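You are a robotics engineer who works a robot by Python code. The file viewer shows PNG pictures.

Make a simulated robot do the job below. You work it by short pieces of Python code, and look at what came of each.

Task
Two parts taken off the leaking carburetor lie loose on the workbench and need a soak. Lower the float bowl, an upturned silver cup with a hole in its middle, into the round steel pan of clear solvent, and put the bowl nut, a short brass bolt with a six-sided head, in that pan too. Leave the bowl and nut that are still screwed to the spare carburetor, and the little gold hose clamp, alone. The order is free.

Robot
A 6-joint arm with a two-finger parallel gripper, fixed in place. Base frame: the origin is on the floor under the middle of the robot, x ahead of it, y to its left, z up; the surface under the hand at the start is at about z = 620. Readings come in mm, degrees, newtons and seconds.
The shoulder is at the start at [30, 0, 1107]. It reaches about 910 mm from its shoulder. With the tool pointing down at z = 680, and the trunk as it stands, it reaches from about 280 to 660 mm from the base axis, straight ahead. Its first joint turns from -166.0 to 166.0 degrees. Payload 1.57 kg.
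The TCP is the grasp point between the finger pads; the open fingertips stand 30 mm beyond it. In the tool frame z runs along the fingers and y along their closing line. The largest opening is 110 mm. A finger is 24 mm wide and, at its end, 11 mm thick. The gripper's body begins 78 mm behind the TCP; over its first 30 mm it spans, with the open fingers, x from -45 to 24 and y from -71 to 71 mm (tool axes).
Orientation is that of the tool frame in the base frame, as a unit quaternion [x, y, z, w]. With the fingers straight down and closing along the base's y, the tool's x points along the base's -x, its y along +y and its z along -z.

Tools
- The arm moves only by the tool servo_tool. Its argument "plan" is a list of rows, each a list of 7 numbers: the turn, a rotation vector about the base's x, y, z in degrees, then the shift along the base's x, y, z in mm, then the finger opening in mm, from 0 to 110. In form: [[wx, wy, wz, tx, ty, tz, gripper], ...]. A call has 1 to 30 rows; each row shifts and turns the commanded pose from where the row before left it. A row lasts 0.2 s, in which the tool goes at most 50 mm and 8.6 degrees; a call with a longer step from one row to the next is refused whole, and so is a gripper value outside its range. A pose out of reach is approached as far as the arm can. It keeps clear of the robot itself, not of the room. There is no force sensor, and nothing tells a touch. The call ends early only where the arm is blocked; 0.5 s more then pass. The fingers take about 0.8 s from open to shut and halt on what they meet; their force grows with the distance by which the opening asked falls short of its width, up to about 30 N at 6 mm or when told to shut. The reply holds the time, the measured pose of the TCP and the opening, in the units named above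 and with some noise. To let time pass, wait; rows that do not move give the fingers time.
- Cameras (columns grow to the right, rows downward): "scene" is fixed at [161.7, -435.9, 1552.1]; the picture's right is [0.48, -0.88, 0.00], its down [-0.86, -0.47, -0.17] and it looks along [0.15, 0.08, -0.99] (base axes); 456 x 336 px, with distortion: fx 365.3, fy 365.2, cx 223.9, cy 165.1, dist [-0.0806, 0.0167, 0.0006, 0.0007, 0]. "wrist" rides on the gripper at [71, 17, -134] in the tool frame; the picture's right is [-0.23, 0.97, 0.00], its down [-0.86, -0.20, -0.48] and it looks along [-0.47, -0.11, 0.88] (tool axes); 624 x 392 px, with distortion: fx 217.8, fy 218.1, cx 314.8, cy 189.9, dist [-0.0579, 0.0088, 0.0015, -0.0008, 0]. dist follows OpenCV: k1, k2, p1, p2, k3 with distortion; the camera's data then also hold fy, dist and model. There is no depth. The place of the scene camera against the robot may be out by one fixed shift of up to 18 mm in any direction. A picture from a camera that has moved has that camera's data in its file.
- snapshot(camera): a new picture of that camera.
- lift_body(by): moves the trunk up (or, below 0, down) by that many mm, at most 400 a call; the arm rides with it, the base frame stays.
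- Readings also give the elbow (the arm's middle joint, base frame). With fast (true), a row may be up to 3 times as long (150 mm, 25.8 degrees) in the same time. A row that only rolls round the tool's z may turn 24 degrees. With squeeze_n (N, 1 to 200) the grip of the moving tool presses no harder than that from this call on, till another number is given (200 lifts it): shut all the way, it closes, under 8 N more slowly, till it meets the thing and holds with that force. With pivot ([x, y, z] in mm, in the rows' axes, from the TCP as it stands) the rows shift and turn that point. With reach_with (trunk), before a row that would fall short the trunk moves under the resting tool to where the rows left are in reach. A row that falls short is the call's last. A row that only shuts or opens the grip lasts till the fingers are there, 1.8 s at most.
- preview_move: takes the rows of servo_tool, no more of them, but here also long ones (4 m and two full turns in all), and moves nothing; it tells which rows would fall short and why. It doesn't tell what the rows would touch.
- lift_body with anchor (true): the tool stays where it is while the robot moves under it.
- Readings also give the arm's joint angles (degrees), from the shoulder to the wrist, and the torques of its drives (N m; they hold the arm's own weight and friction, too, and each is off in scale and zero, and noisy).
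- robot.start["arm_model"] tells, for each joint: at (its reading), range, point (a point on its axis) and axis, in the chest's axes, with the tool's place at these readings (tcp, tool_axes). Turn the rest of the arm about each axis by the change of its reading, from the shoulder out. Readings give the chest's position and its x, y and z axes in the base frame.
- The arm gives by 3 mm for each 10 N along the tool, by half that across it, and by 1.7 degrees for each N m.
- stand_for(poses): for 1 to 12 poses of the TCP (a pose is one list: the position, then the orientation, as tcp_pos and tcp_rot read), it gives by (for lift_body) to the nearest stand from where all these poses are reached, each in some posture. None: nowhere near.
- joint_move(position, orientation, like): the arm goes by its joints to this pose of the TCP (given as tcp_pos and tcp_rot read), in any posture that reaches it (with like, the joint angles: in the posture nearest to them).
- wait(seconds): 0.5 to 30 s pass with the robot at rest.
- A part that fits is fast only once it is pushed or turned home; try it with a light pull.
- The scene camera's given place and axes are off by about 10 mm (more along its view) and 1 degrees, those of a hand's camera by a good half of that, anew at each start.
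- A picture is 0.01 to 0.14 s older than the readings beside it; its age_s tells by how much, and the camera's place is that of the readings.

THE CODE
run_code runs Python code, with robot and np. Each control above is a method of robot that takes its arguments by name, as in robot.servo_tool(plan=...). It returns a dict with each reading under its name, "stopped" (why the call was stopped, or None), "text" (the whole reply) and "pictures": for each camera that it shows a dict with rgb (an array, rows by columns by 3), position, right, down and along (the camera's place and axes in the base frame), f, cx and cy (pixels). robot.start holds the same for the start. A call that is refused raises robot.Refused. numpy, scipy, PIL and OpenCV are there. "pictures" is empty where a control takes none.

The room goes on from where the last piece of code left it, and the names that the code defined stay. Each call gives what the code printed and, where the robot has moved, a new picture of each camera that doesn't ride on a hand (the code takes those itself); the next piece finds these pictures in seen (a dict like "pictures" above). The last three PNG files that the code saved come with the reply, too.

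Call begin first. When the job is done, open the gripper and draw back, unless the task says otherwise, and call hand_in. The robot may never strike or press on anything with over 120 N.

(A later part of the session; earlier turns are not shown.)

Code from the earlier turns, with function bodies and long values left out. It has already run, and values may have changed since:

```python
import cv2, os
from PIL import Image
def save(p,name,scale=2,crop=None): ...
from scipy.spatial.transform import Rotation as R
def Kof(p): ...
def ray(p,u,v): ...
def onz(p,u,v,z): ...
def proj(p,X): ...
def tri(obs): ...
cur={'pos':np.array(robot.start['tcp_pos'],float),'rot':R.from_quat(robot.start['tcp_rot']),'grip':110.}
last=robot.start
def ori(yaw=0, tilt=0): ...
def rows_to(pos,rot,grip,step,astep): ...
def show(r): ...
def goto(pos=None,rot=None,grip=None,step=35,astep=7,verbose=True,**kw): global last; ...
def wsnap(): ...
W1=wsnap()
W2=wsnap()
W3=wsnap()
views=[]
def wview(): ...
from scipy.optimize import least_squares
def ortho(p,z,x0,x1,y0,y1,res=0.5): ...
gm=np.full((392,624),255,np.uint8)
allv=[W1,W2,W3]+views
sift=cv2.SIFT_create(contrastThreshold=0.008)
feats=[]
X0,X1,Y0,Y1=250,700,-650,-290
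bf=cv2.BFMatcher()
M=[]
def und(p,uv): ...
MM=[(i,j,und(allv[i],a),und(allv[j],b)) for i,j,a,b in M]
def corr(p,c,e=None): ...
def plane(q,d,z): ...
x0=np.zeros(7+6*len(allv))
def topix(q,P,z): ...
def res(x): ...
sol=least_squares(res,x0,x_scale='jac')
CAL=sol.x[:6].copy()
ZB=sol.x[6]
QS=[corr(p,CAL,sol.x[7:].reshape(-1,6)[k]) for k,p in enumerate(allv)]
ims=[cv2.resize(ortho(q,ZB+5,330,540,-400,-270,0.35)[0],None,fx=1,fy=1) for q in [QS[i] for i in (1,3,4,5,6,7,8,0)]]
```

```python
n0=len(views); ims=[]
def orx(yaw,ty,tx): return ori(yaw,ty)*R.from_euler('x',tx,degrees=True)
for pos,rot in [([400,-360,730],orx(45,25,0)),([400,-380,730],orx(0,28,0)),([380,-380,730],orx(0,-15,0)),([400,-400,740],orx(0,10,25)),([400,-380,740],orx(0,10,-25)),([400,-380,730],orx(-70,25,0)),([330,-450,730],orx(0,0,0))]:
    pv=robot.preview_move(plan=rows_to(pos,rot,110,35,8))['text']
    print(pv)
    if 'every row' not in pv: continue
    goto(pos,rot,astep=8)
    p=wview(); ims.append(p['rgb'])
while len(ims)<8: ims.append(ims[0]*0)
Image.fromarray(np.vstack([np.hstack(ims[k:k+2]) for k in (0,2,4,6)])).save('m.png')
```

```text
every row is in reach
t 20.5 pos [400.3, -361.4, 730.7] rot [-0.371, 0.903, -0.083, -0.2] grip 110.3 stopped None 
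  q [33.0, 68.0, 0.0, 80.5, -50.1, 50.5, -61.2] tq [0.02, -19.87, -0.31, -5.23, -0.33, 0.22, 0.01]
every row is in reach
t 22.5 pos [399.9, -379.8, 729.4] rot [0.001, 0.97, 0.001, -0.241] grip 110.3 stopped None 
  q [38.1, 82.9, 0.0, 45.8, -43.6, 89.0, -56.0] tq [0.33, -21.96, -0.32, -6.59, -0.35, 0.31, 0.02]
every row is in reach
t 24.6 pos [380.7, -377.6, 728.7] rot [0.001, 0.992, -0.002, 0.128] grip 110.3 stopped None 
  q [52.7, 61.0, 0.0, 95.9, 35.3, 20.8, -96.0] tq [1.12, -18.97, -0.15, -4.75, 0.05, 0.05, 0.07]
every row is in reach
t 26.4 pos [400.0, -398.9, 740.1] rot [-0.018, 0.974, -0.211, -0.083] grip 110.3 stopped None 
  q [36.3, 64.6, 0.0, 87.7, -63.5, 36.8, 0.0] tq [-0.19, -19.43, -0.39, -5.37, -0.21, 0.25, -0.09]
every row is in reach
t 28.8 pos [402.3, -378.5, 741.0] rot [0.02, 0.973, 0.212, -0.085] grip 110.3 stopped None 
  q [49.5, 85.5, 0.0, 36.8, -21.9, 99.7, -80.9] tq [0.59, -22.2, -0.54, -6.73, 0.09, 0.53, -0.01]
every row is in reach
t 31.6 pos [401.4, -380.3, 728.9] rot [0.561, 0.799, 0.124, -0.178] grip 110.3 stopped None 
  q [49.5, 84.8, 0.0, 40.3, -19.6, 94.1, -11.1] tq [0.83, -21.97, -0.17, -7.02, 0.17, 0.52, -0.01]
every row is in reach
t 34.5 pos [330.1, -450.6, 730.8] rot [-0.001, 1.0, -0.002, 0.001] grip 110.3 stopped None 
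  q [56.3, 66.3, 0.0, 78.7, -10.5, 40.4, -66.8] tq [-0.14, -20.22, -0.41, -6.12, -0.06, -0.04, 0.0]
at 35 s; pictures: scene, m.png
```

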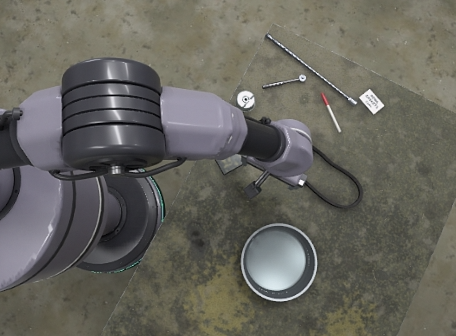

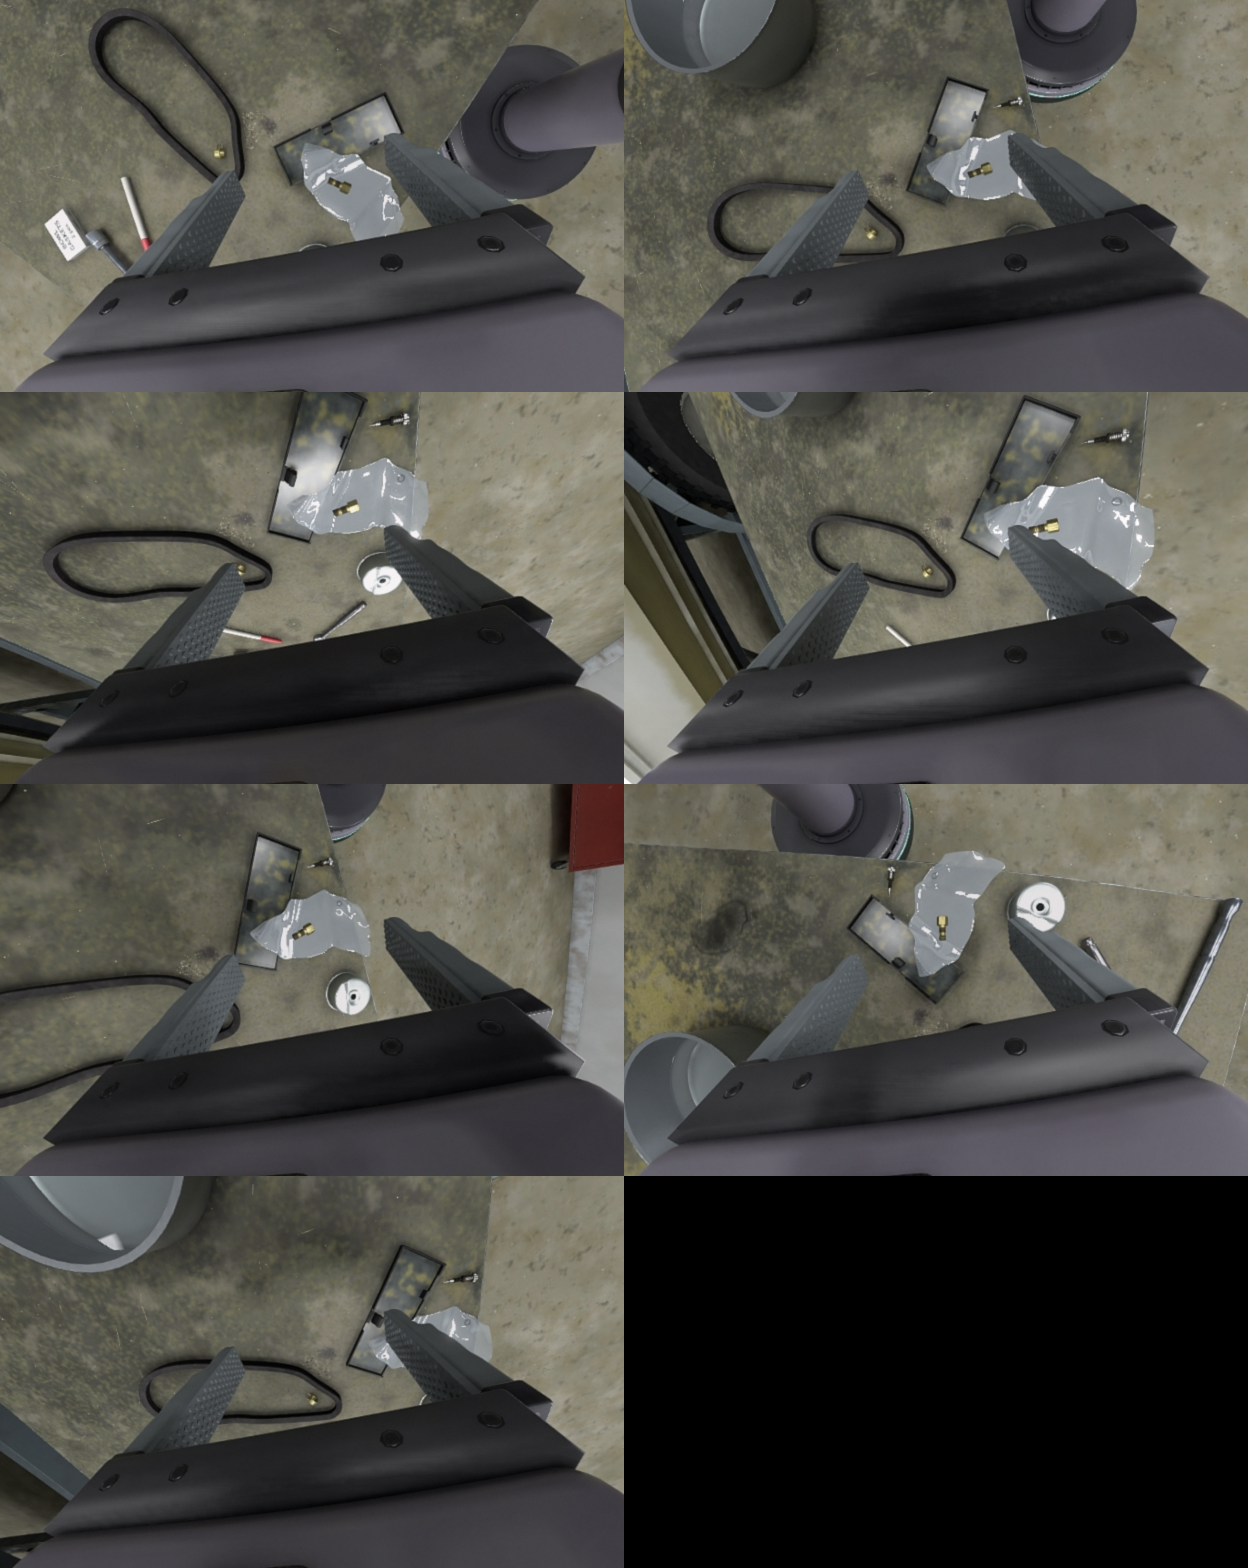

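```python
allv=[W1,W2,W3]+views
def mkfeats(p):
    im,u,v=ortho(corr(p,CAL),ZB,150,700,-650,-295,0.7)
    m=cv2.erode(cv2.remap(gm,u,v,cv2.INTER_NEAREST),np.ones((15,15),np.uint8))
    k,d=sift.detectAndCompute(cv2.cvtColor(im,cv2.COLOR_RGB2GRAY),m)
    pts=np.array([q.pt for q in k],np.float32)
    uv=np.stack([cv2.remap(u,pts[:,0:1],pts[:,1:2],cv2.INTER_LINEAR)[:,0],cv2.remap(v,pts[:,0:1],pts[:,1:2],cv2.INTER_LINEAR)[:,0]],1)
    return pts,d,uv
feats=[mkfeats(p) for p in allv]; M=[]
rng=np.random.default_rng(0)
for i in range(len(allv)):
    for j in range(i+1,len(allv)):
        ms=bf.knnMatch(feats[i][1],feats[j][1],k=2)
        g=[(a.queryIdx,a.trainIdx) for a,b in ms if a.distance<0.75*b.distance and np.linalg.norm(feats[i][0][a.queryIdx]-feats[j][0][a.trainIdx])<30]
        if len(g)<15: continue
        g=np.array(g)
        H,inl=cv2.findHomography(feats[i][0][g[:,0]],feats[j][0][g[:,1]],cv2.RANSAC,1.2)
        g=g[inl[:,0]>0]
        if len(g)>=20:
            g=g[rng.permutation(len(g))[:60]]
            M.append((i,j,feats[i][2][g[:,0]],feats[j][2][g[:,1]]))
MM=[(i,j,und(allv[i],a),und(allv[j],b)) for i,j,a,b in M]
x0=np.zeros(7+6*len(allv)); x0[:6]=CAL; x0[6]=ZB
sol=least_squares(res,x0,x_scale='jac',max_nfev=25)
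print(len(MM),'\n',sol.x[:7],np.median(np.abs(res(sol.x))))
print(np.sqrt(np.diag(np.linalg.inv(sol.jac.T@sol.jac)))[:7]); print(sol.x[7:].reshape(-1,6))
CAL=sol.x[:6].copy(); ZB=sol.x[6]
QS=[corr(p,CAL,sol.x[7:].reshape(-1,6)[k]) for k,p in enumerate(allv)]
# overlay of the fingertips
p=views[-1]; q=corr(p,CAL); Rt=R.from_quat(p['q'])
im=cv2.resize(np.array(p['rgb']),None,fx=4,fy=4,interpolation=cv2.INTER_CUBIC)
for qq,col in ((p,(255,0,0)),(q,(0,255,0))):
    for X in [(x,y,30) for x in (-12,0,12) for y in (-55,55)]:
        uv=proj(qq,p['tcp']+Rt.apply(X))[0]; cv2.circle(im,tuple(map(int,(uv+0.5)*4)),3,col,-1)
Image.fromarray(im[400:1100,700:1900]).save('m.png')
```

```text
117 
 [  3.17   1.68  17.29  -0.45   0.23   0.31 619.06] 0.14548554493073956
[0.19 0.25 0.5  0.04 0.05 0.08 0.54]
[[ 0.03 -0.03 -0.69  0.09  0.09 -0.04]
 [ 0.54  0.2  -0.1   0.05 -0.06  0.04]
 [-0.11 -0.95 -0.77 -0.01 -0.03 -0.02]
 [-0.17 -0.42 -0.27 -0.04 -0.06 -0.07]
 [-0.75 -0.83  0.63 -0.07  0.09  0.08]
 [ 0.64 -0.05 -0.72 -0.01 -0.06  0.02]
 [-0.03  0.32  1.61  0.04  0.02 -0.01]
 [ 0.14 -0.18 -0.09 -0.02  0.03 -0.03]
 [ 0.11  0.56 -0.31  0.05 -0.01  0.05]
 [-0.11  0.46 -0.07 -0.12 -0.    0.  ]
 [ 0.09  0.71  0.35 -0.05 -0.01 -0.02]
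 [ 0.51 -0.34  0.04 -0.01 -0.08  0.06]
 [-0.78  0.3  -0.53  0.08  0.02 -0.04]
 [-0.06  0.33  0.58  0.02 -0.01 -0.04]
 [ 0.17 -0.09 -0.2   0.02 -0.05  0.04]
 [-0.23  0.01  0.55 -0.06 -0.02 -0.02]]
at 35 s; pictures: m.png
```

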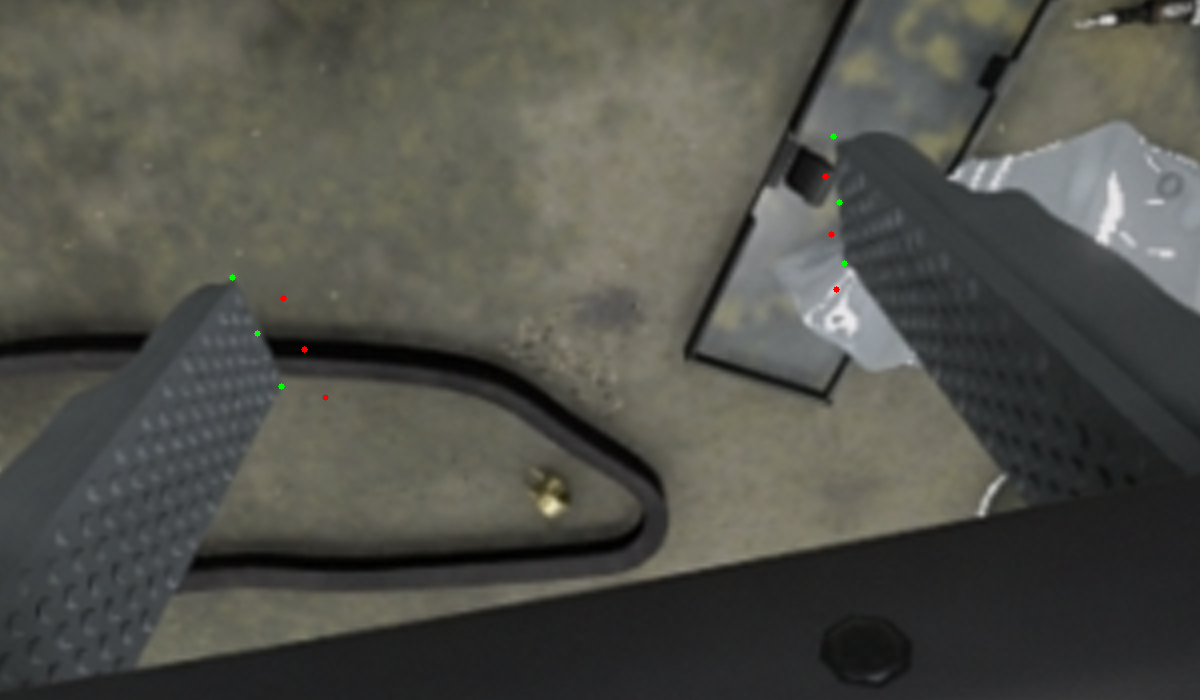

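```python
def blob(q,X,rad,kind):
    uv=proj(q,X)[0]; u,v=int(round(uv[0])),int(round(uv[1]))
    if not(rad<u<624-rad and rad<v<392-rad) or gm[v,u]==0: return None
    im=np.array(q['rgb'],float)[v-rad:v+rad+1,u-rad:u+rad+1]
    if kind=='brass': wgt=np.clip((im[...,0]-im[...,2])-3,0,12)
    else: wgt=np.clip(110-im.mean(2),0,60)
    n,lab=cv2.connectedComponents((wgt>0).astype(np.uint8))
    if n<2: return None
    yy,xx=np.mgrid[-rad:rad+1,-rad:rad+1]
    best=max(range(1,n),key=lambda k:(wgt*(lab==k)).sum()*np.exp(-((xx[lab==k].mean())**2+(yy[lab==k].mean())**2)/30))
    wgt=wgt*(lab==best)
    return u+(wgt*xx).sum()/wgt.sum(),v+(wgt*yy).sum()/wgt.sum()
obs=[]
for k,q in enumerate(QS):
    b=blob(q,[394,-341,625],18,'brass')
    if b: obs.append((q,*b))
X,e=tri(obs); print(X,e)
obs=[o for o,ee in zip(obs,e) if ee<2.5]; BOLT,e=tri(obs); print(BOLT,e)
obs=[]
for k in (0,1,4,6,7,8,11,13,14):
    b=blob(QS[k],[486,-311,655],7,'dark')
    if b: obs.append((QS[k],*b))
X,e=tri(obs); print(X,e)
obs=[o for o,ee in zip(obs,e) if ee<2.5]; HOLE,e=tri(obs); print(HOLE,e)
def grid(q,z,x0,x1,y0,y1,res):
    im=ortho(q,z,x0,x1,y0,y1,res)[0].copy()
    for x in range(int(np.ceil(x0/10))*10,int(x1),10):
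        r_=int((x-x0)/res); cv2.line(im,(0,r_),(8,r_),(255,0,0),1); cv2.putText(im,str(x),(10,r_+4),0,0.35,(255,0,0),1)
    for y in range(int(np.ceil(y0/10))*10,int(y1),10):
        c_=int((y-y0)/res); cv2.line(im,(c_,0),(c_,8),(255,0,0),1); cv2.putText(im,str(y),(c_-15,20),0,0.35,(255,0,0),1)
    return im
ims=[grid(QS[k],BOLT[2],360,430,-380,-310,0.15) for k in (1,4,6,8,12,14)]
Image.fromarray(np.vstack([np.hstack(ims[:3]),np.hstack(ims[3:])])).save('m.png')
ims=[grid(QS[k],z,445,525,-350,-270,0.18) for z in (ZB+1,HOLE[2]) for k in (1,6,8)]
Image.fromarray(np.vstack([np.hstack(ims[:3]),np.hstack(ims[3:])])).save('m2.png')
```

```text
[ 394.   -338.35  625.75] [0.0, 0.2, 0.1, 0.4, 0.2, 0.2, 0.2, 0.2, 0.3, 0.3, 0.4, 0.2, 0.2, 0.2]
[ 394.   -338.35  625.75] [0.0, 0.2, 0.1, 0.4, 0.2, 0.2, 0.2, 0.2, 0.3, 0.3, 0.4, 0.2, 0.2, 0.2]
[ 487.81 -310.59  642.54] [0.2, 0.1, 0.0, 0.2, 0.2, 0.1, 0.1, 0.1, 0.0]
[ 487.81 -310.59  642.54] [0.2, 0.1, 0.0, 0.2, 0.2, 0.1, 0.1, 0.1, 0.0]
at 35 s; pictures: m.png, m2.png
```

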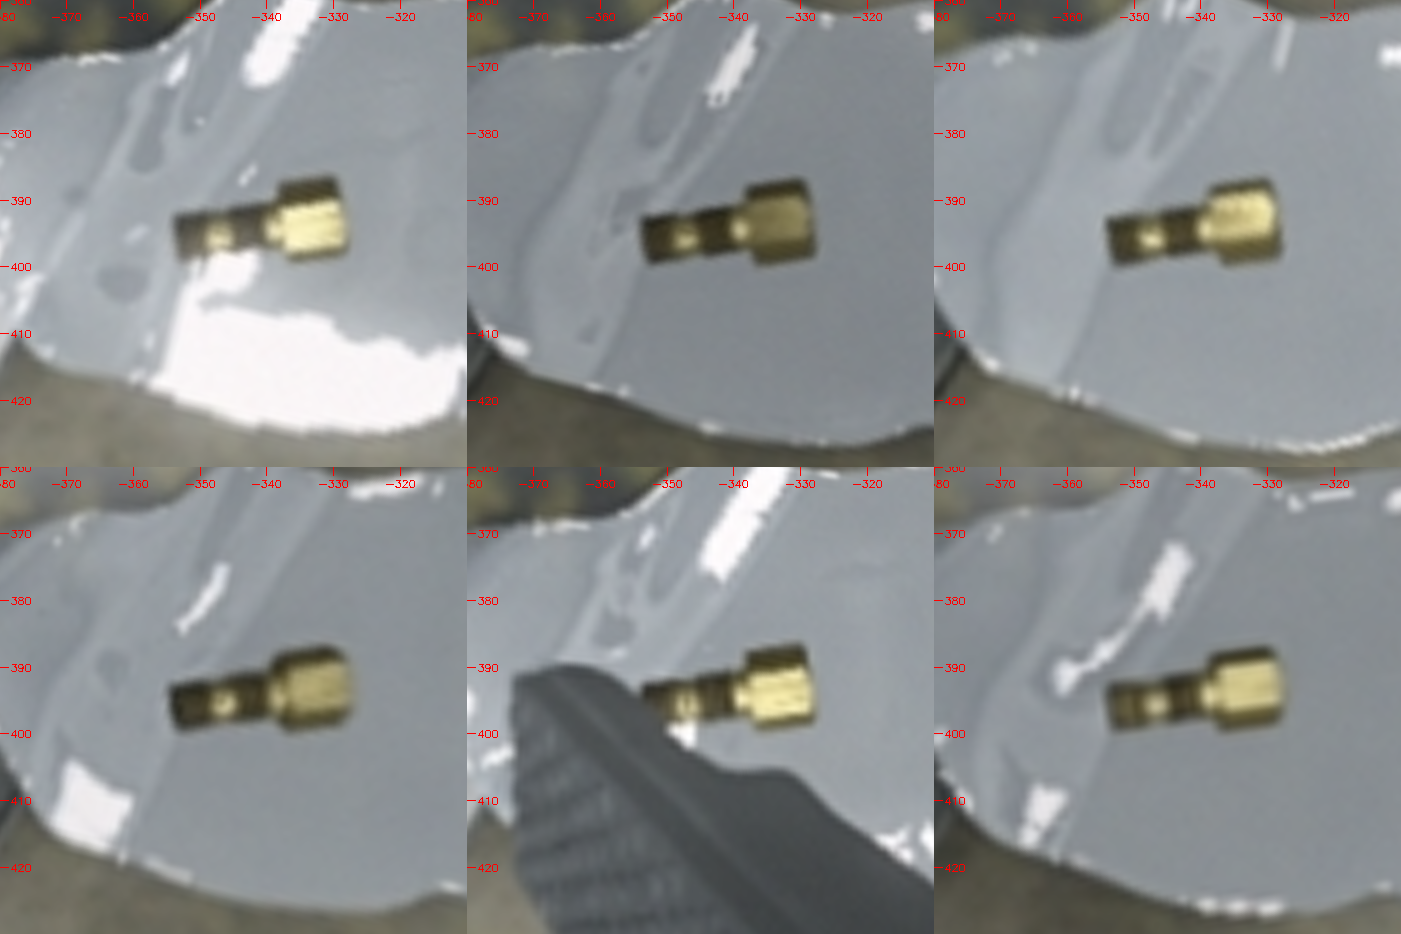

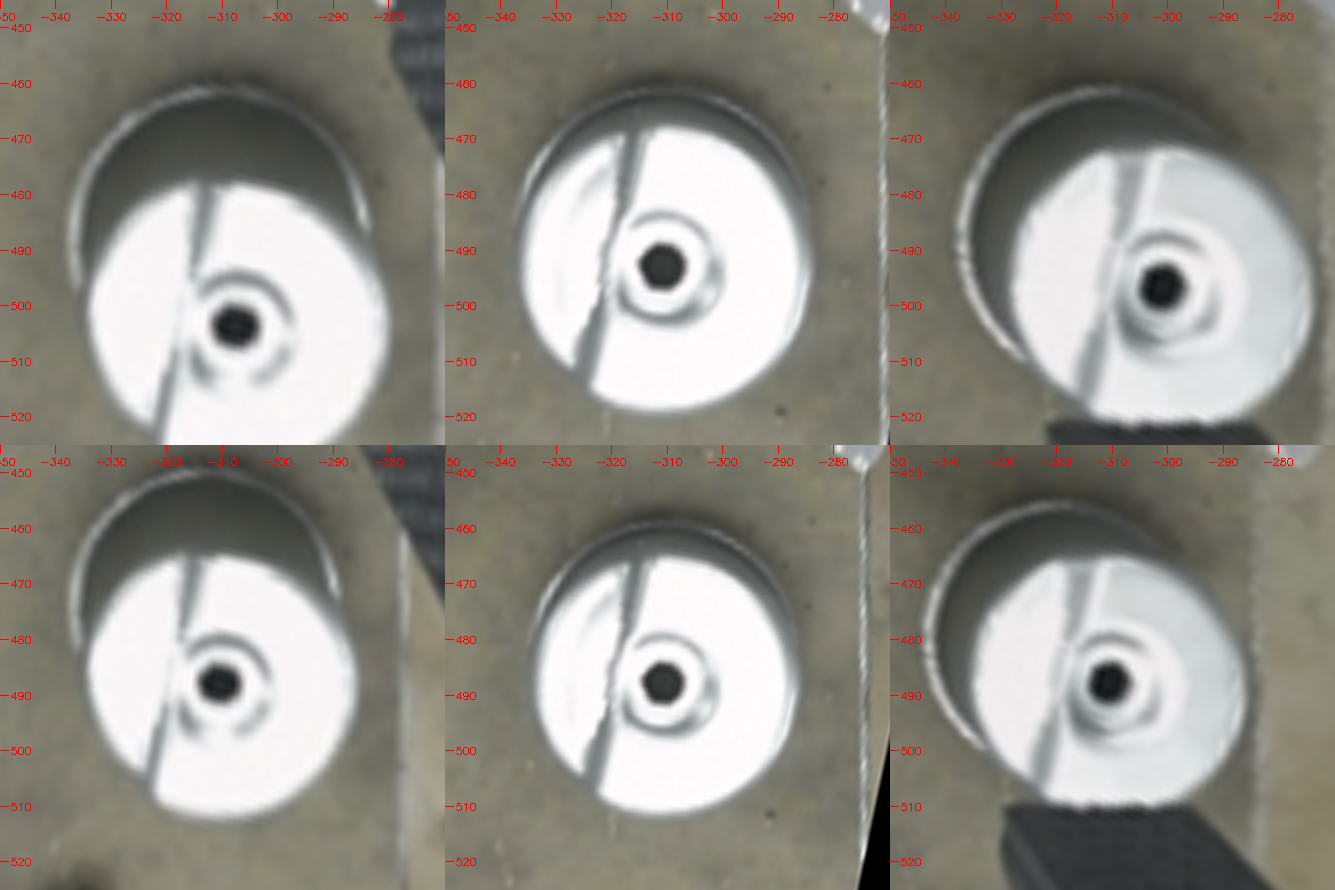

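```python
goto([330,-450,840],ori(0))
PV=[]
for pos,yaw in [([190,-590,840],0),([150,-520,840],-40),([130,-600,830],-90),([100,-560,850],0)]:
    pv=robot.preview_move(plan=rows_to(pos,ori(yaw),110,35,8))['text']; print(pv)
    if 'every row' not in pv: continue
    goto(pos,ori(yaw),astep=8); PV.append(corr(wview(),CAL))
ims=[p['rgb'] for p in PV]
while len(ims)<4: ims.append(ims[0]*0)
save(np.vstack([np.hstack(ims[k:k+2]) for k in (0,2)]),'m.png',1.5)
```

```text
t 36.1 pos [330.5, -448.7, 839.0] rot [0.0, 1.0, -0.003, 0.001] grip 110.3 stopped None 
  q [56.0, 52.5, 0.0, 84.1, -13.3, 50.3, -69.1] tq [0.48, -19.41, -0.3, -6.12, -0.13, 0.08, -0.01]
every row is in reach
t 37.7 pos [190.1, -589.9, 841.6] rot [0.001, 1.0, 0.002, 0.0] grip 110.3 stopped None 
  q [74.9, 64.2, 0.0, 58.4, -18.3, 67.4, -93.3] tq [-0.02, -22.05, -0.21, -7.41, -0.13, 0.05, -0.01]
every row is in reach
t 39.7 pos [152.2, -517.8, 841.2] rot [0.344, 0.939, -0.001, 0.0] grip 110.3 stopped None 
  q [76.8, 51.3, 0.0, 86.2, -13.0, 49.4, -49.5] tq [0.22, -19.15, -0.24, -6.84, -0.08, 0.05, 0.0]
every row is in reach
t 42.0 pos [131.1, -597.9, 828.9] rot [0.707, 0.707, 0.001, 0.0] grip 110.3 stopped None 
  q [80.5, 64.5, 0.0, 60.0, -17.7, 65.1, -8.2] tq [0.11, -21.85, -0.08, -7.3, 0.05, 0.06, -0.01]
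every row is in reach
t 45.2 pos [100.1, -558.5, 851.3] rot [0.0, 1.0, -0.002, 0.001] grip 110.3 stopped None 
  q [82.9, 54.4, 0.0, 77.1, -14.9, 56.2, -97.8] tq [0.14, -20.19, -0.34, -7.41, -0.12, 0.17, 0.03]
at 46 s; pictures: scene, m.png
```

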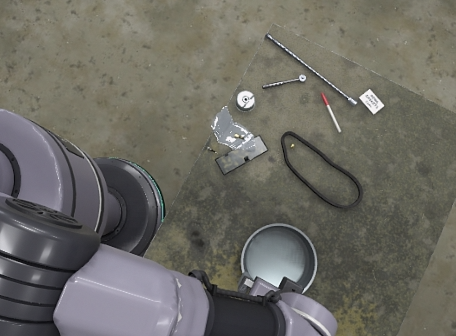

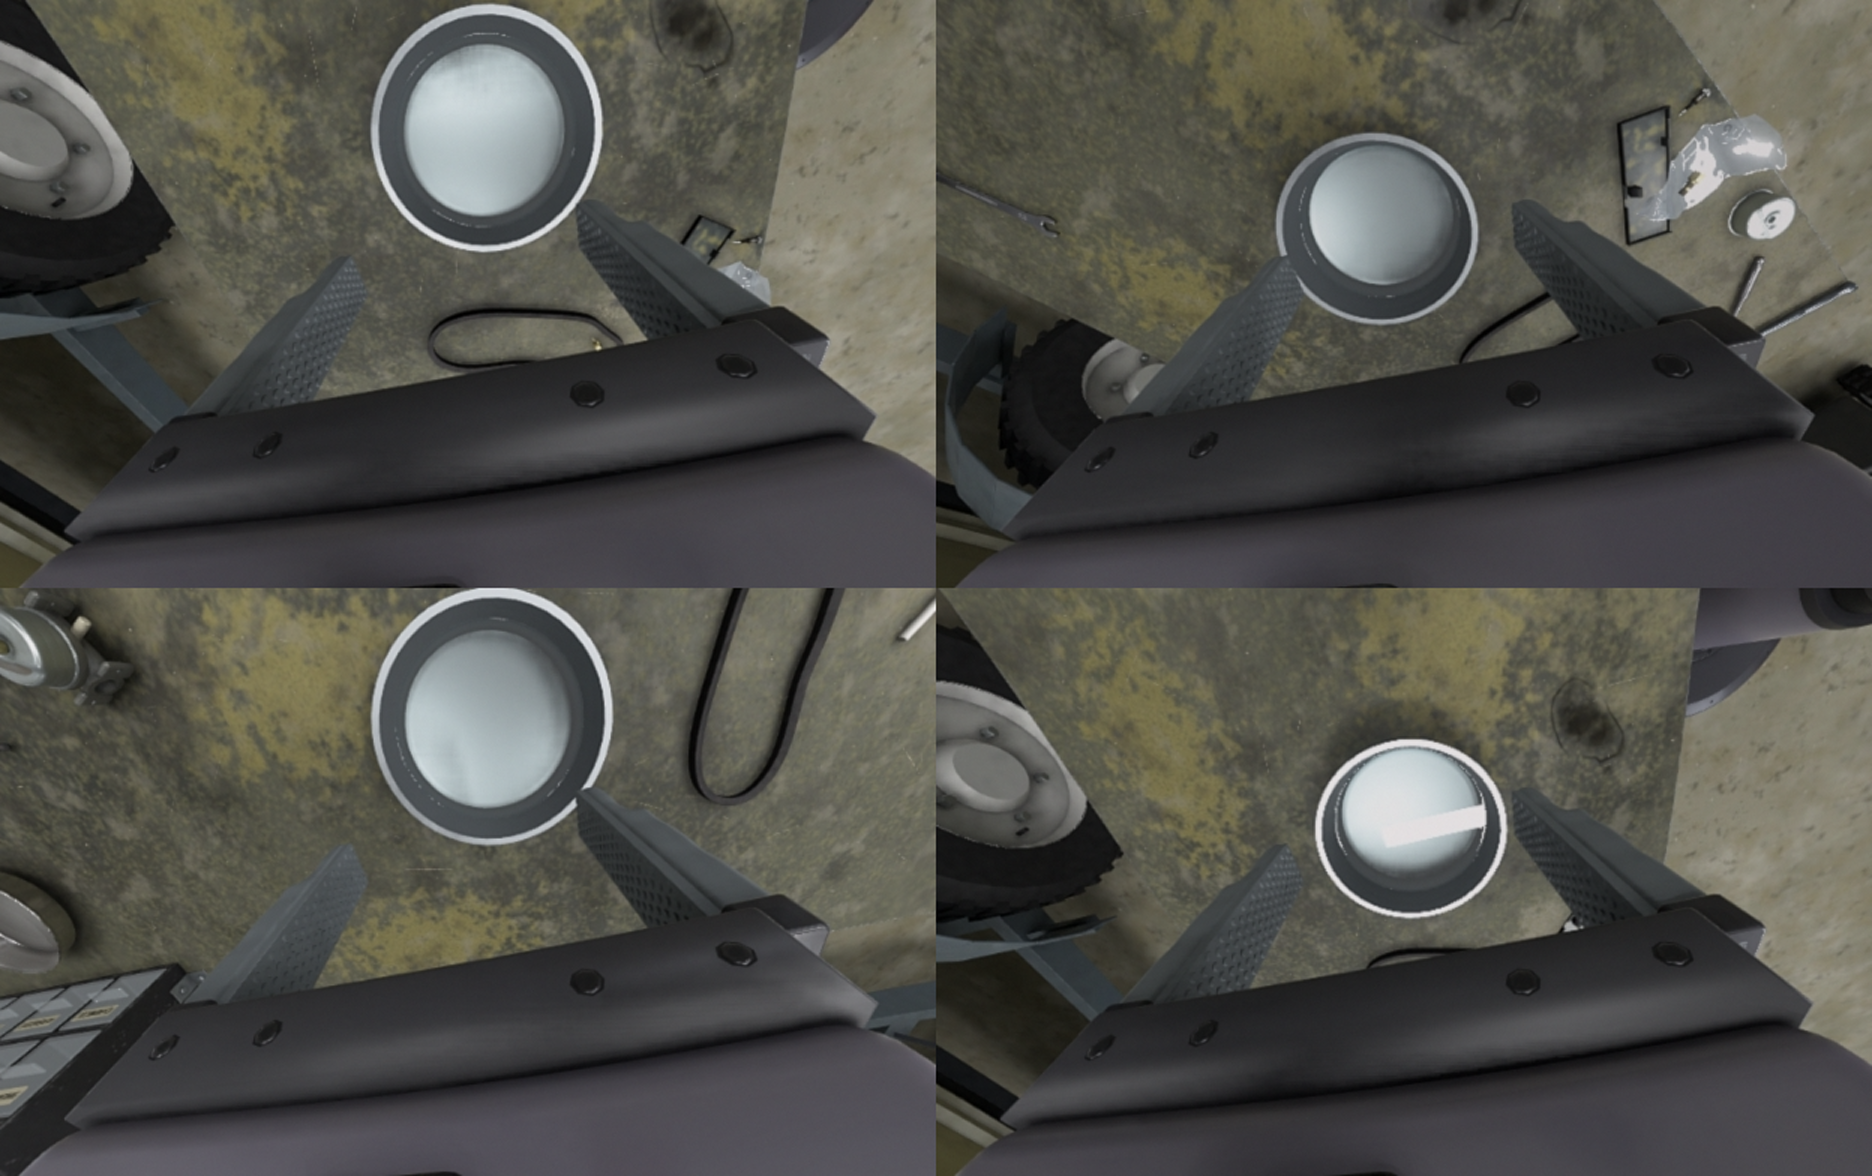

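```python
def sample(q,P):
    uv=proj(q,P).astype(np.float32); g=cv2.cvtColor(np.array(q['rgb']),cv2.COLOR_RGB2GRAY).astype(np.float32)
    val=cv2.remap(g,uv[:,0:1].copy(),uv[:,1:2].copy(),cv2.INTER_LINEAR)[:,0]
    ok=cv2.remap(gm,uv[:,0:1].copy(),uv[:,1:2].copy(),cv2.INTER_NEAREST)[:,0]>0
    return val,ok
th=np.linspace(0,2*np.pi,120,endpoint=False)
def circ(c,r,z): return np.c_[c[0]+r*np.cos(th),c[1]+r*np.sin(th),np.full(len(th),z)]
# rough from hand picked points
pts={0:[(372,130),(486,4),(602,125),(490,251)],1:[(1277-936,228),(1372-936,133),(1478-936,230),(1380-936,323)],2:[(372,715-588),(612,712-588),(492,844-588)],3:[(1316-936,828-588),(1410-936,739-588),(1506-936,828-588),(1410-936,917-588)]}
def fitc(pts,z0):
    def f(x): return [np.linalg.norm(onz(PV[k],(u+.5)/1.5-.5,(v+.5)/1.5-.5,x[2])[:2]-x[:2])-x[3] for k in pts for u,v in pts[k]]
    s=least_squares(f,[150,-590,z0,85]); return s.x,np.abs(s.fun).max()
RIM,e=fitc(pts,700); print('rim',RIM,e)
pts2={0:[(405,130),(484,44),(564,130),(484,216)],1:[(1310-936,215),(1381-936,146),(1455-936,215),(1381-936,284)],2:[(406,718-588),(571,718-588),(488,807-588),(488,630-588)],3:[(1343-936,812-588),(1410-936,876-588),(1478-936,810-588)]}
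print('floor',fitc(pts2,625))
from scipy.optimize import minimize
def score(x,dr=1.2):
    s=0
    for q in PV:
        a,ok=sample(q,circ(x,x[3]-dr,x[2])); b,ok2=sample(q,circ(x,x[3]+dr,x[2])); s+=np.mean((a-b)[ok&ok2])
    return -s
s=minimize(score,RIM,method='Nelder-Mead',options={'initial_simplex':np.vstack([RIM,RIM+np.eye(4)*1.5])}); RIM=s.x; print(RIM)
ims=[grid(q,RIM[2],40,260,-700,-480,0.35) for q in PV]
Image.fromarray(np.vstack([np.hstack(ims[k:k+2]) for k in (0,2)])).save('m.png')
```

```text
rim [ 159.23 -566.45  689.59   88.31] 1.5109522090619407
floor (array([ 159.41, -566.52,  630.65,   74.1 ]), np.float64(2.417324819759756))
[ 158.81 -566.62  690.59   88.42]
at 46 s; pictures: m.png
```

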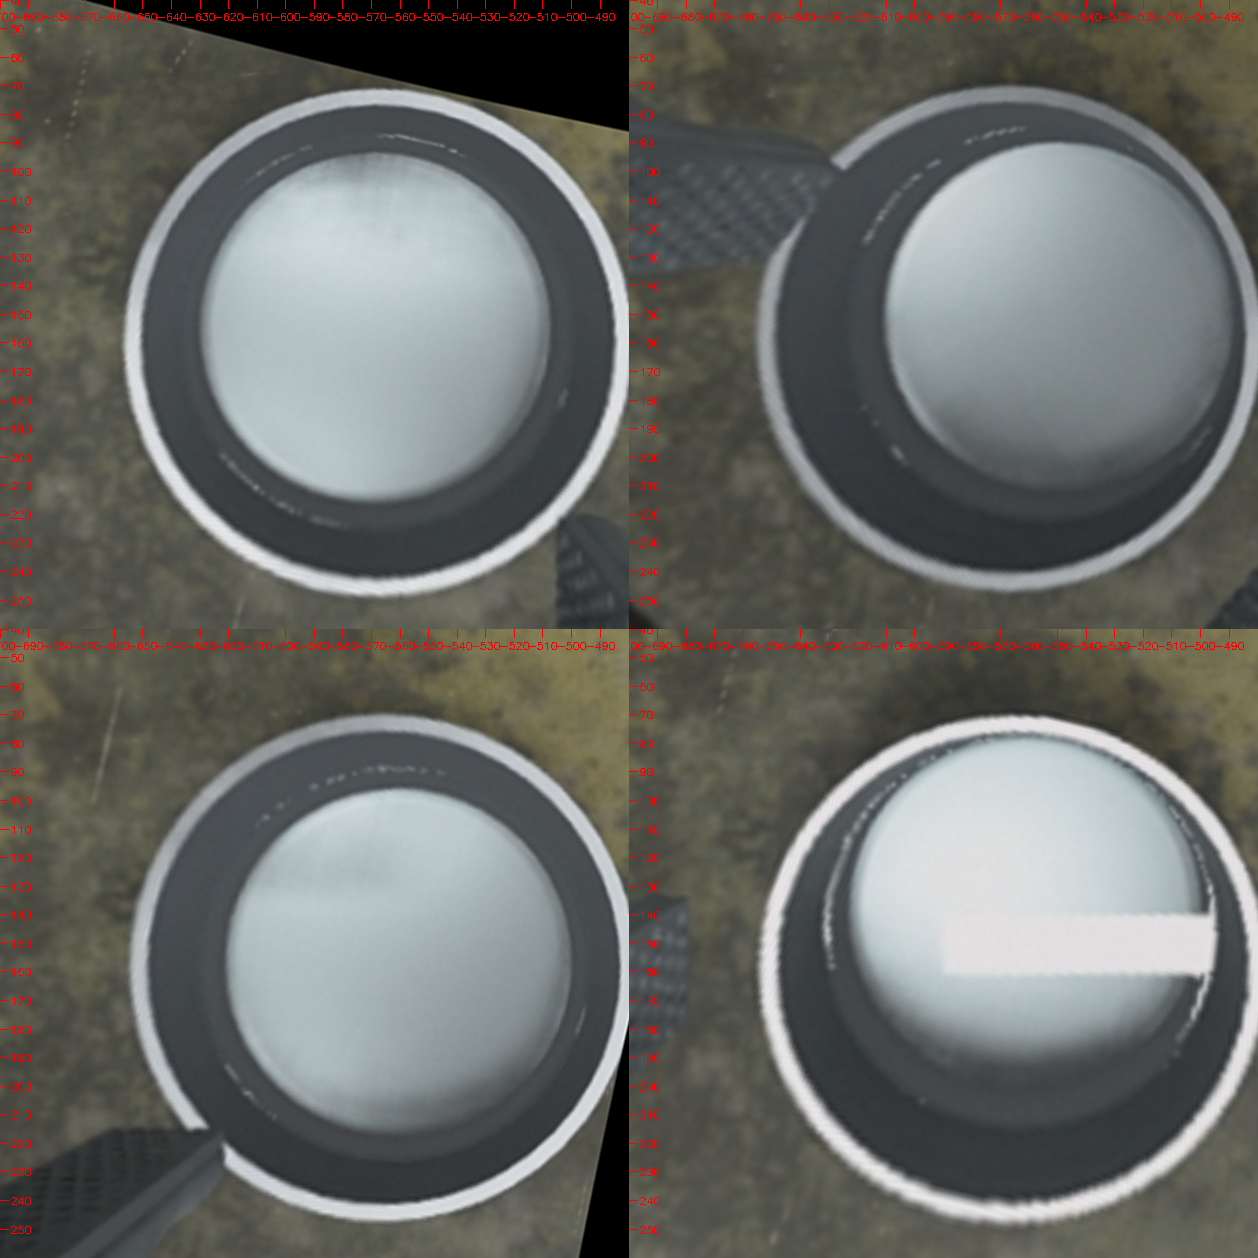

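```python
goto([330,-450,830],ori(0),grip=72)
goto([487.8,-310.6,760])
goto([487.8,-310.6,690],step=20)
r=robot.wait(seconds=0.7); show(r); last=r
p=wview(); q=corr(p,CAL)
b=blob(q,HOLE,7,'dark'); print(onz(q,*b,HOLE[2]))
save(p,'w.png',2)
```

```text
t 47.7 pos [329.6, -446.0, 829.7] rot [0.003, 1.0, -0.003, -0.001] grip 71.9 stopped None 
  q [56.0, 53.3, 0.0, 84.5, -13.2, 48.9, -68.3] tq [0.08, -19.77, -0.25, -6.51, -0.06, 0.04, 0.03]
t 49.6 pos [491.2, -308.7, 762.2] rot [0.003, 1.0, -0.003, -0.001] grip 71.9 stopped None 
  q [33.8, 64.1, 0.0, 76.2, -12.5, 46.0, -45.1] tq [0.59, -21.14, -0.52, -5.89, -0.03, 0.04, -0.01]
t 50.8 pos [489.0, -308.9, 689.9] rot [0.002, 1.0, -0.002, 0.0] grip 71.9 stopped None 
  q [34.0, 73.5, 0.0, 71.0, -10.9, 41.0, -44.1] tq [0.18, -21.37, -0.52, -5.63, -0.01, 0.03, 0.05]
t 51.5 pos [489.1, -308.9, 690.2] rot [0.002, 1.0, -0.002, 0.0] grip 71.9 stopped None 
  q [34.0, 73.4, 0.0, 71.2, -10.8, 40.8, -44.0] tq [0.35, -21.14, -0.73, -5.81, 0.03, 0.09, 0.0]
[ 488.24 -310.82  642.54]
at 52 s; pictures: scene, w.png
```

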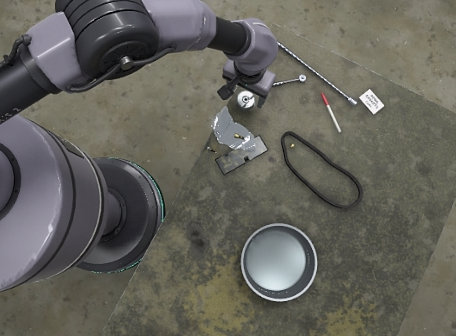

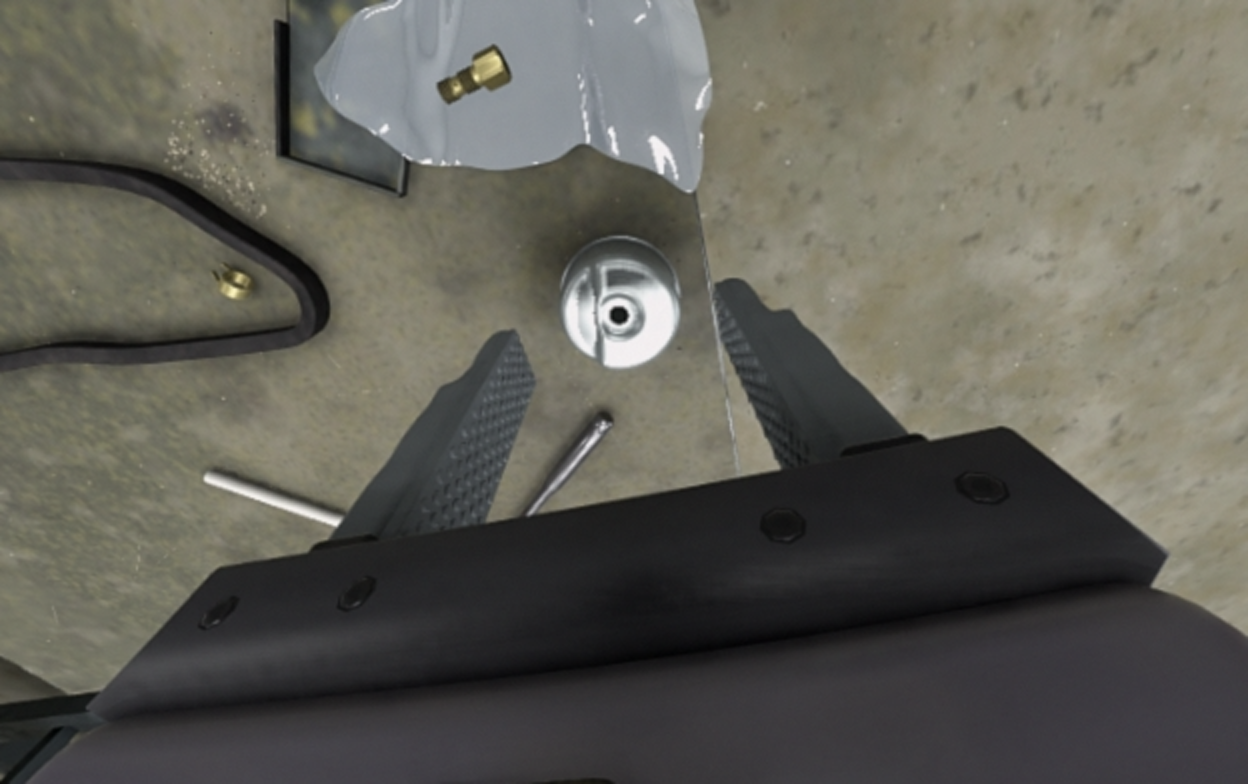

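```python
def fine(pos,rot=None,step=12,tol=0.7,n=2,grip=None,**kw):
    global last
    pos=np.array(pos,float); rot=cur['rot'] if rot is None else rot
    g=cur['grip'] if grip is None else grip
    for k in range(n):
        m=np.array(last['tcp_pos'],float)
        if k>0 and np.linalg.norm(pos-m)<tol: break
        cur['pos']=m; cur['rot']=R.from_quat(last['tcp_rot'])
        r=robot.servo_tool(plan=rows_to(pos,rot,g,step,7)+[[0,0,0,0,0,0,g]],**kw); last=r; show(r)
        if r['stopped']: print(r['text']); break
    cur['pos']=np.array(last['tcp_pos'],float) if last['stopped'] else pos.copy(); cur['rot']=rot; cur['grip']=g
    return last
def grip(g,**kw):
    global last
    r=robot.servo_tool(plan=[[0,0,0,0,0,0,g]]*3,**kw); last=r; cur['grip']=g; show(r); return r
fine([488,-310.7,668],ori(0))
fine([488,-310.7,654],ori(0),step=7)
p=wview(); save(p,'w0.png',4,(200,90,440,260))
grip(0,squeeze_n=15)
r=robot.wait(seconds=0.7); show(r); last=r
p=wview(); save(p,'w.png',4,(200,90,440,260))
```

```text
t 52.8 pos [488.3, -310.6, 667.9] rot [0.0, 1.0, 0.004, 0.002] grip 71.9 stopped None 
  q [34.4, 76.7, 0.0, 68.3, -9.7, 40.6, -45.5] tq [0.36, -20.5, -0.26, -5.52, 0.11, 0.06, -0.05]
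t 53.7 pos [488.1, -310.1, 655.1] rot [-0.001, 1.0, -0.002, 0.0] grip 71.9 stopped None 
  q [34.1, 78.6, 0.0, 67.1, -10.7, 39.6, -44.0] tq [0.52, -20.88, -0.45, -5.47, -0.06, 0.11, -0.05]
t 54.4 pos [488.5, -311.9, 652.6] rot [0.0, 1.0, -0.002, 0.0] grip 71.9 stopped None 
  q [34.2, 78.9, 0.0, 66.6, -10.7, 39.9, -44.1] tq [0.32, -21.0, -0.49, -5.67, 0.02, 0.01, -0.04]
t 56.9 pos [488.4, -311.7, 652.6] rot [-0.001, 1.0, 0.0, -0.002] grip 50.0 stopped None 
  q [34.2, 79.1, 0.0, 66.2, -10.6, 40.5, -44.5] tq [0.5, -20.76, -0.32, -5.81, -0.04, 0.06, -0.02]
t 57.6 pos [488.4, -311.7, 652.6] rot [-0.001, 1.0, 0.0, -0.002] grip 50.0 stopped None 
  q [34.2, 79.1, 0.0, 66.2, -10.6, 40.5, -44.5] tq [0.1, -21.43, -0.31, -5.61, 0.0, 0.08, 0.08]
at 58 s; pictures: scene, w0.png, w.png
```

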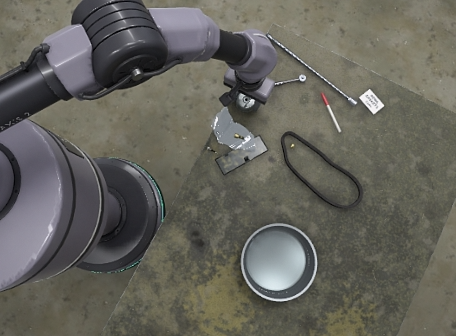

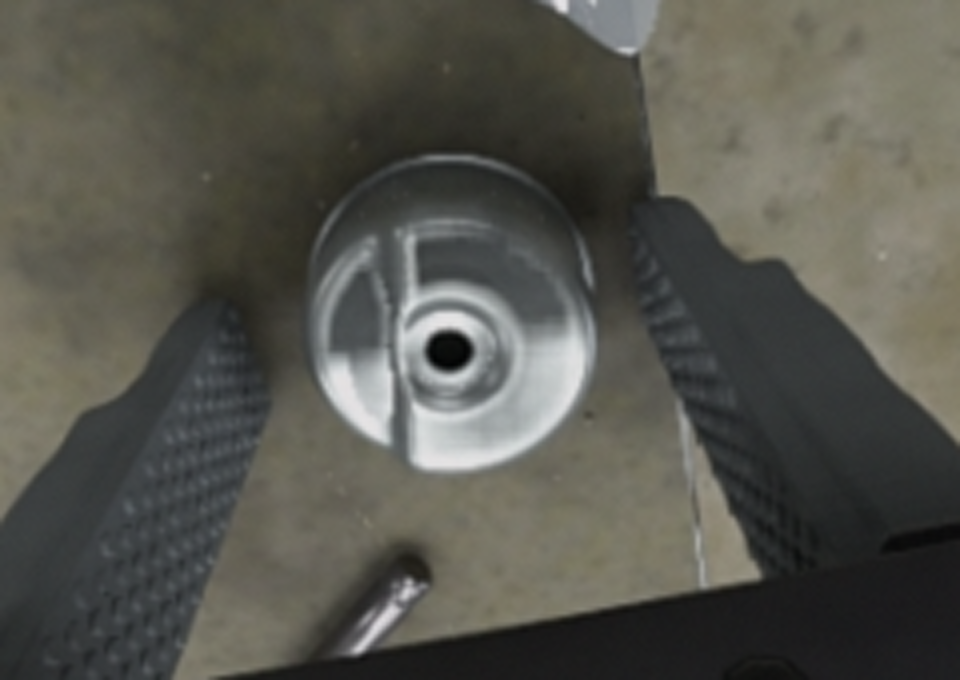

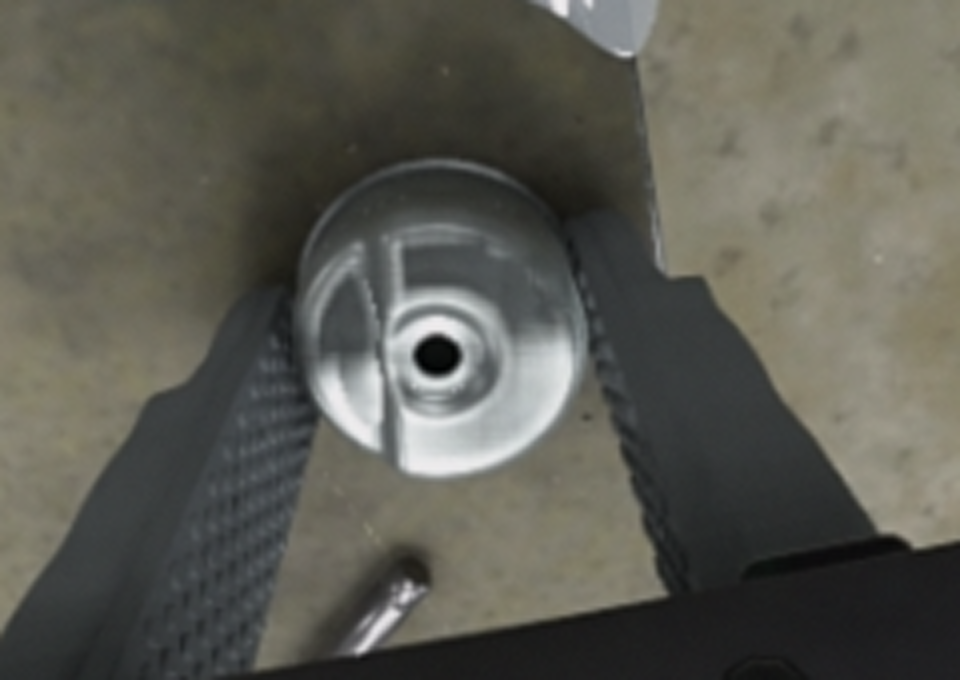

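```python
cur['pos']=np.array([488.4,-311.7,652.6])
goto([488.4,-311.7,675],step=8)
goto([470,-330,780],step=25)
p=wview(); save(p,'w.png',4,(200,90,440,260))
print(robot.preview_move(plan=rows_to([180,-566,780],ori(0),0,35,7)+[[0,0,0,0,0,-42,0]]*3)['text'])
```

```text
t 59.1 pos [489.7, -312.3, 674.1] rot [-0.001, 1.0, 0.0, -0.002] grip 50.0 stopped None 
  q [34.2, 75.9, 0.0, 68.7, -10.9, 41.4, -44.8] tq [-0.19, -20.76, -0.67, -5.97, -0.04, 0.14, -0.05]
t 60.6 pos [468.2, -330.8, 779.7] rot [-0.001, 1.0, 0.0, -0.002] grip 50.0 stopped None 
  q [37.0, 60.9, 0.0, 79.0, -12.4, 46.9, -49.1] tq [-0.03, -20.18, -0.56, -6.59, -0.06, 0.15, 0.0]
every row is in reach
at 61 s; pictures: scene, w.png
```

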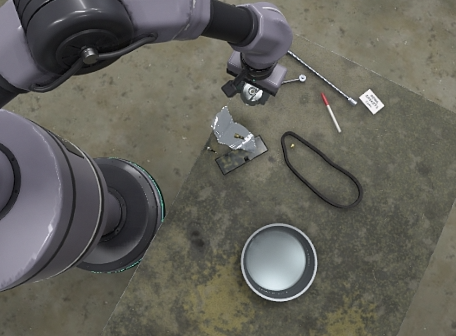

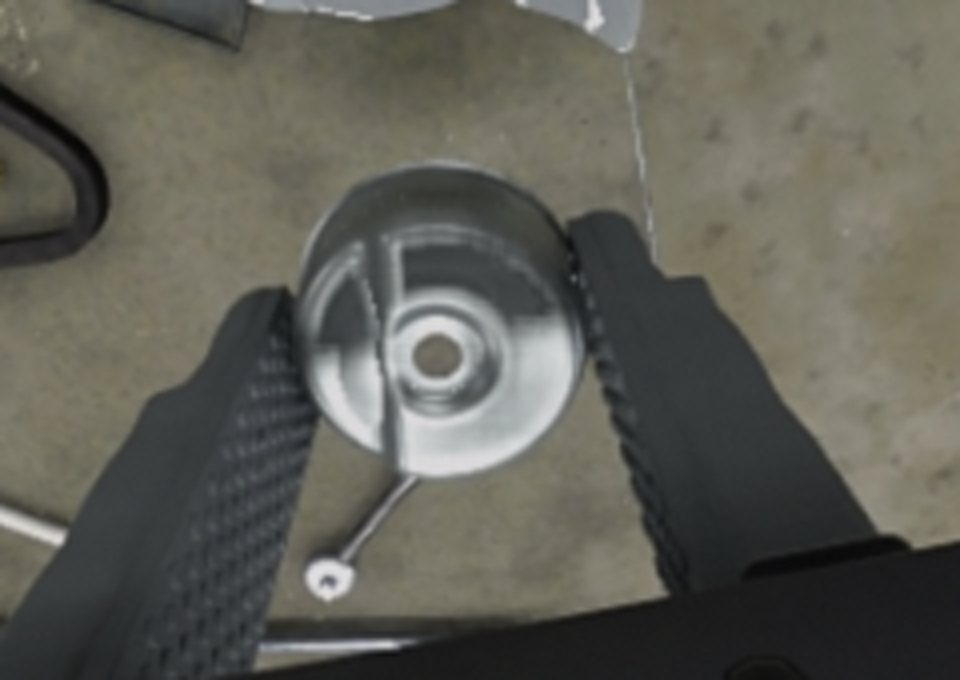

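```python
goto([181,-566.5,780],step=30)
fine([181,-566.5,745],ori(0),n=1)
p=wview(); q=corr(p,CAL)
im=cv2.resize(np.array(p['rgb']),None,fx=2,fy=2,interpolation=cv2.INTER_CUBIC)
for uv in proj(q,circ(RIM,RIM[3],RIM[2])): cv2.circle(im,tuple(map(int,(uv+.5)*2)),1,(0,255,0),-1)
Image.fromarray(im).save('w.png')
save(PV[2],'o.png',5,(0,0,140,330))
```

```text
t 64.1 pos [178.6, -568.6, 780.1] rot [-0.001, 1.0, 0.0, -0.002] grip 50.0 stopped None 
  q [75.3, 66.6, 0.0, 65.8, -15.0, 55.6, -90.0] tq [0.31, -21.83, -0.41, -7.05, -0.07, 0.09, 0.02]
t 65.2 pos [181.1, -566.5, 744.6] rot [0.0, 1.0, -0.003, 0.001] grip 50.0 stopped None 
  q [75.0, 70.4, 0.0, 64.8, -13.8, 51.9, -88.6] tq [0.38, -21.99, -0.18, -6.62, 0.05, 0.03, 0.04]
at 66 s; pictures: scene, w.png, o.png
```

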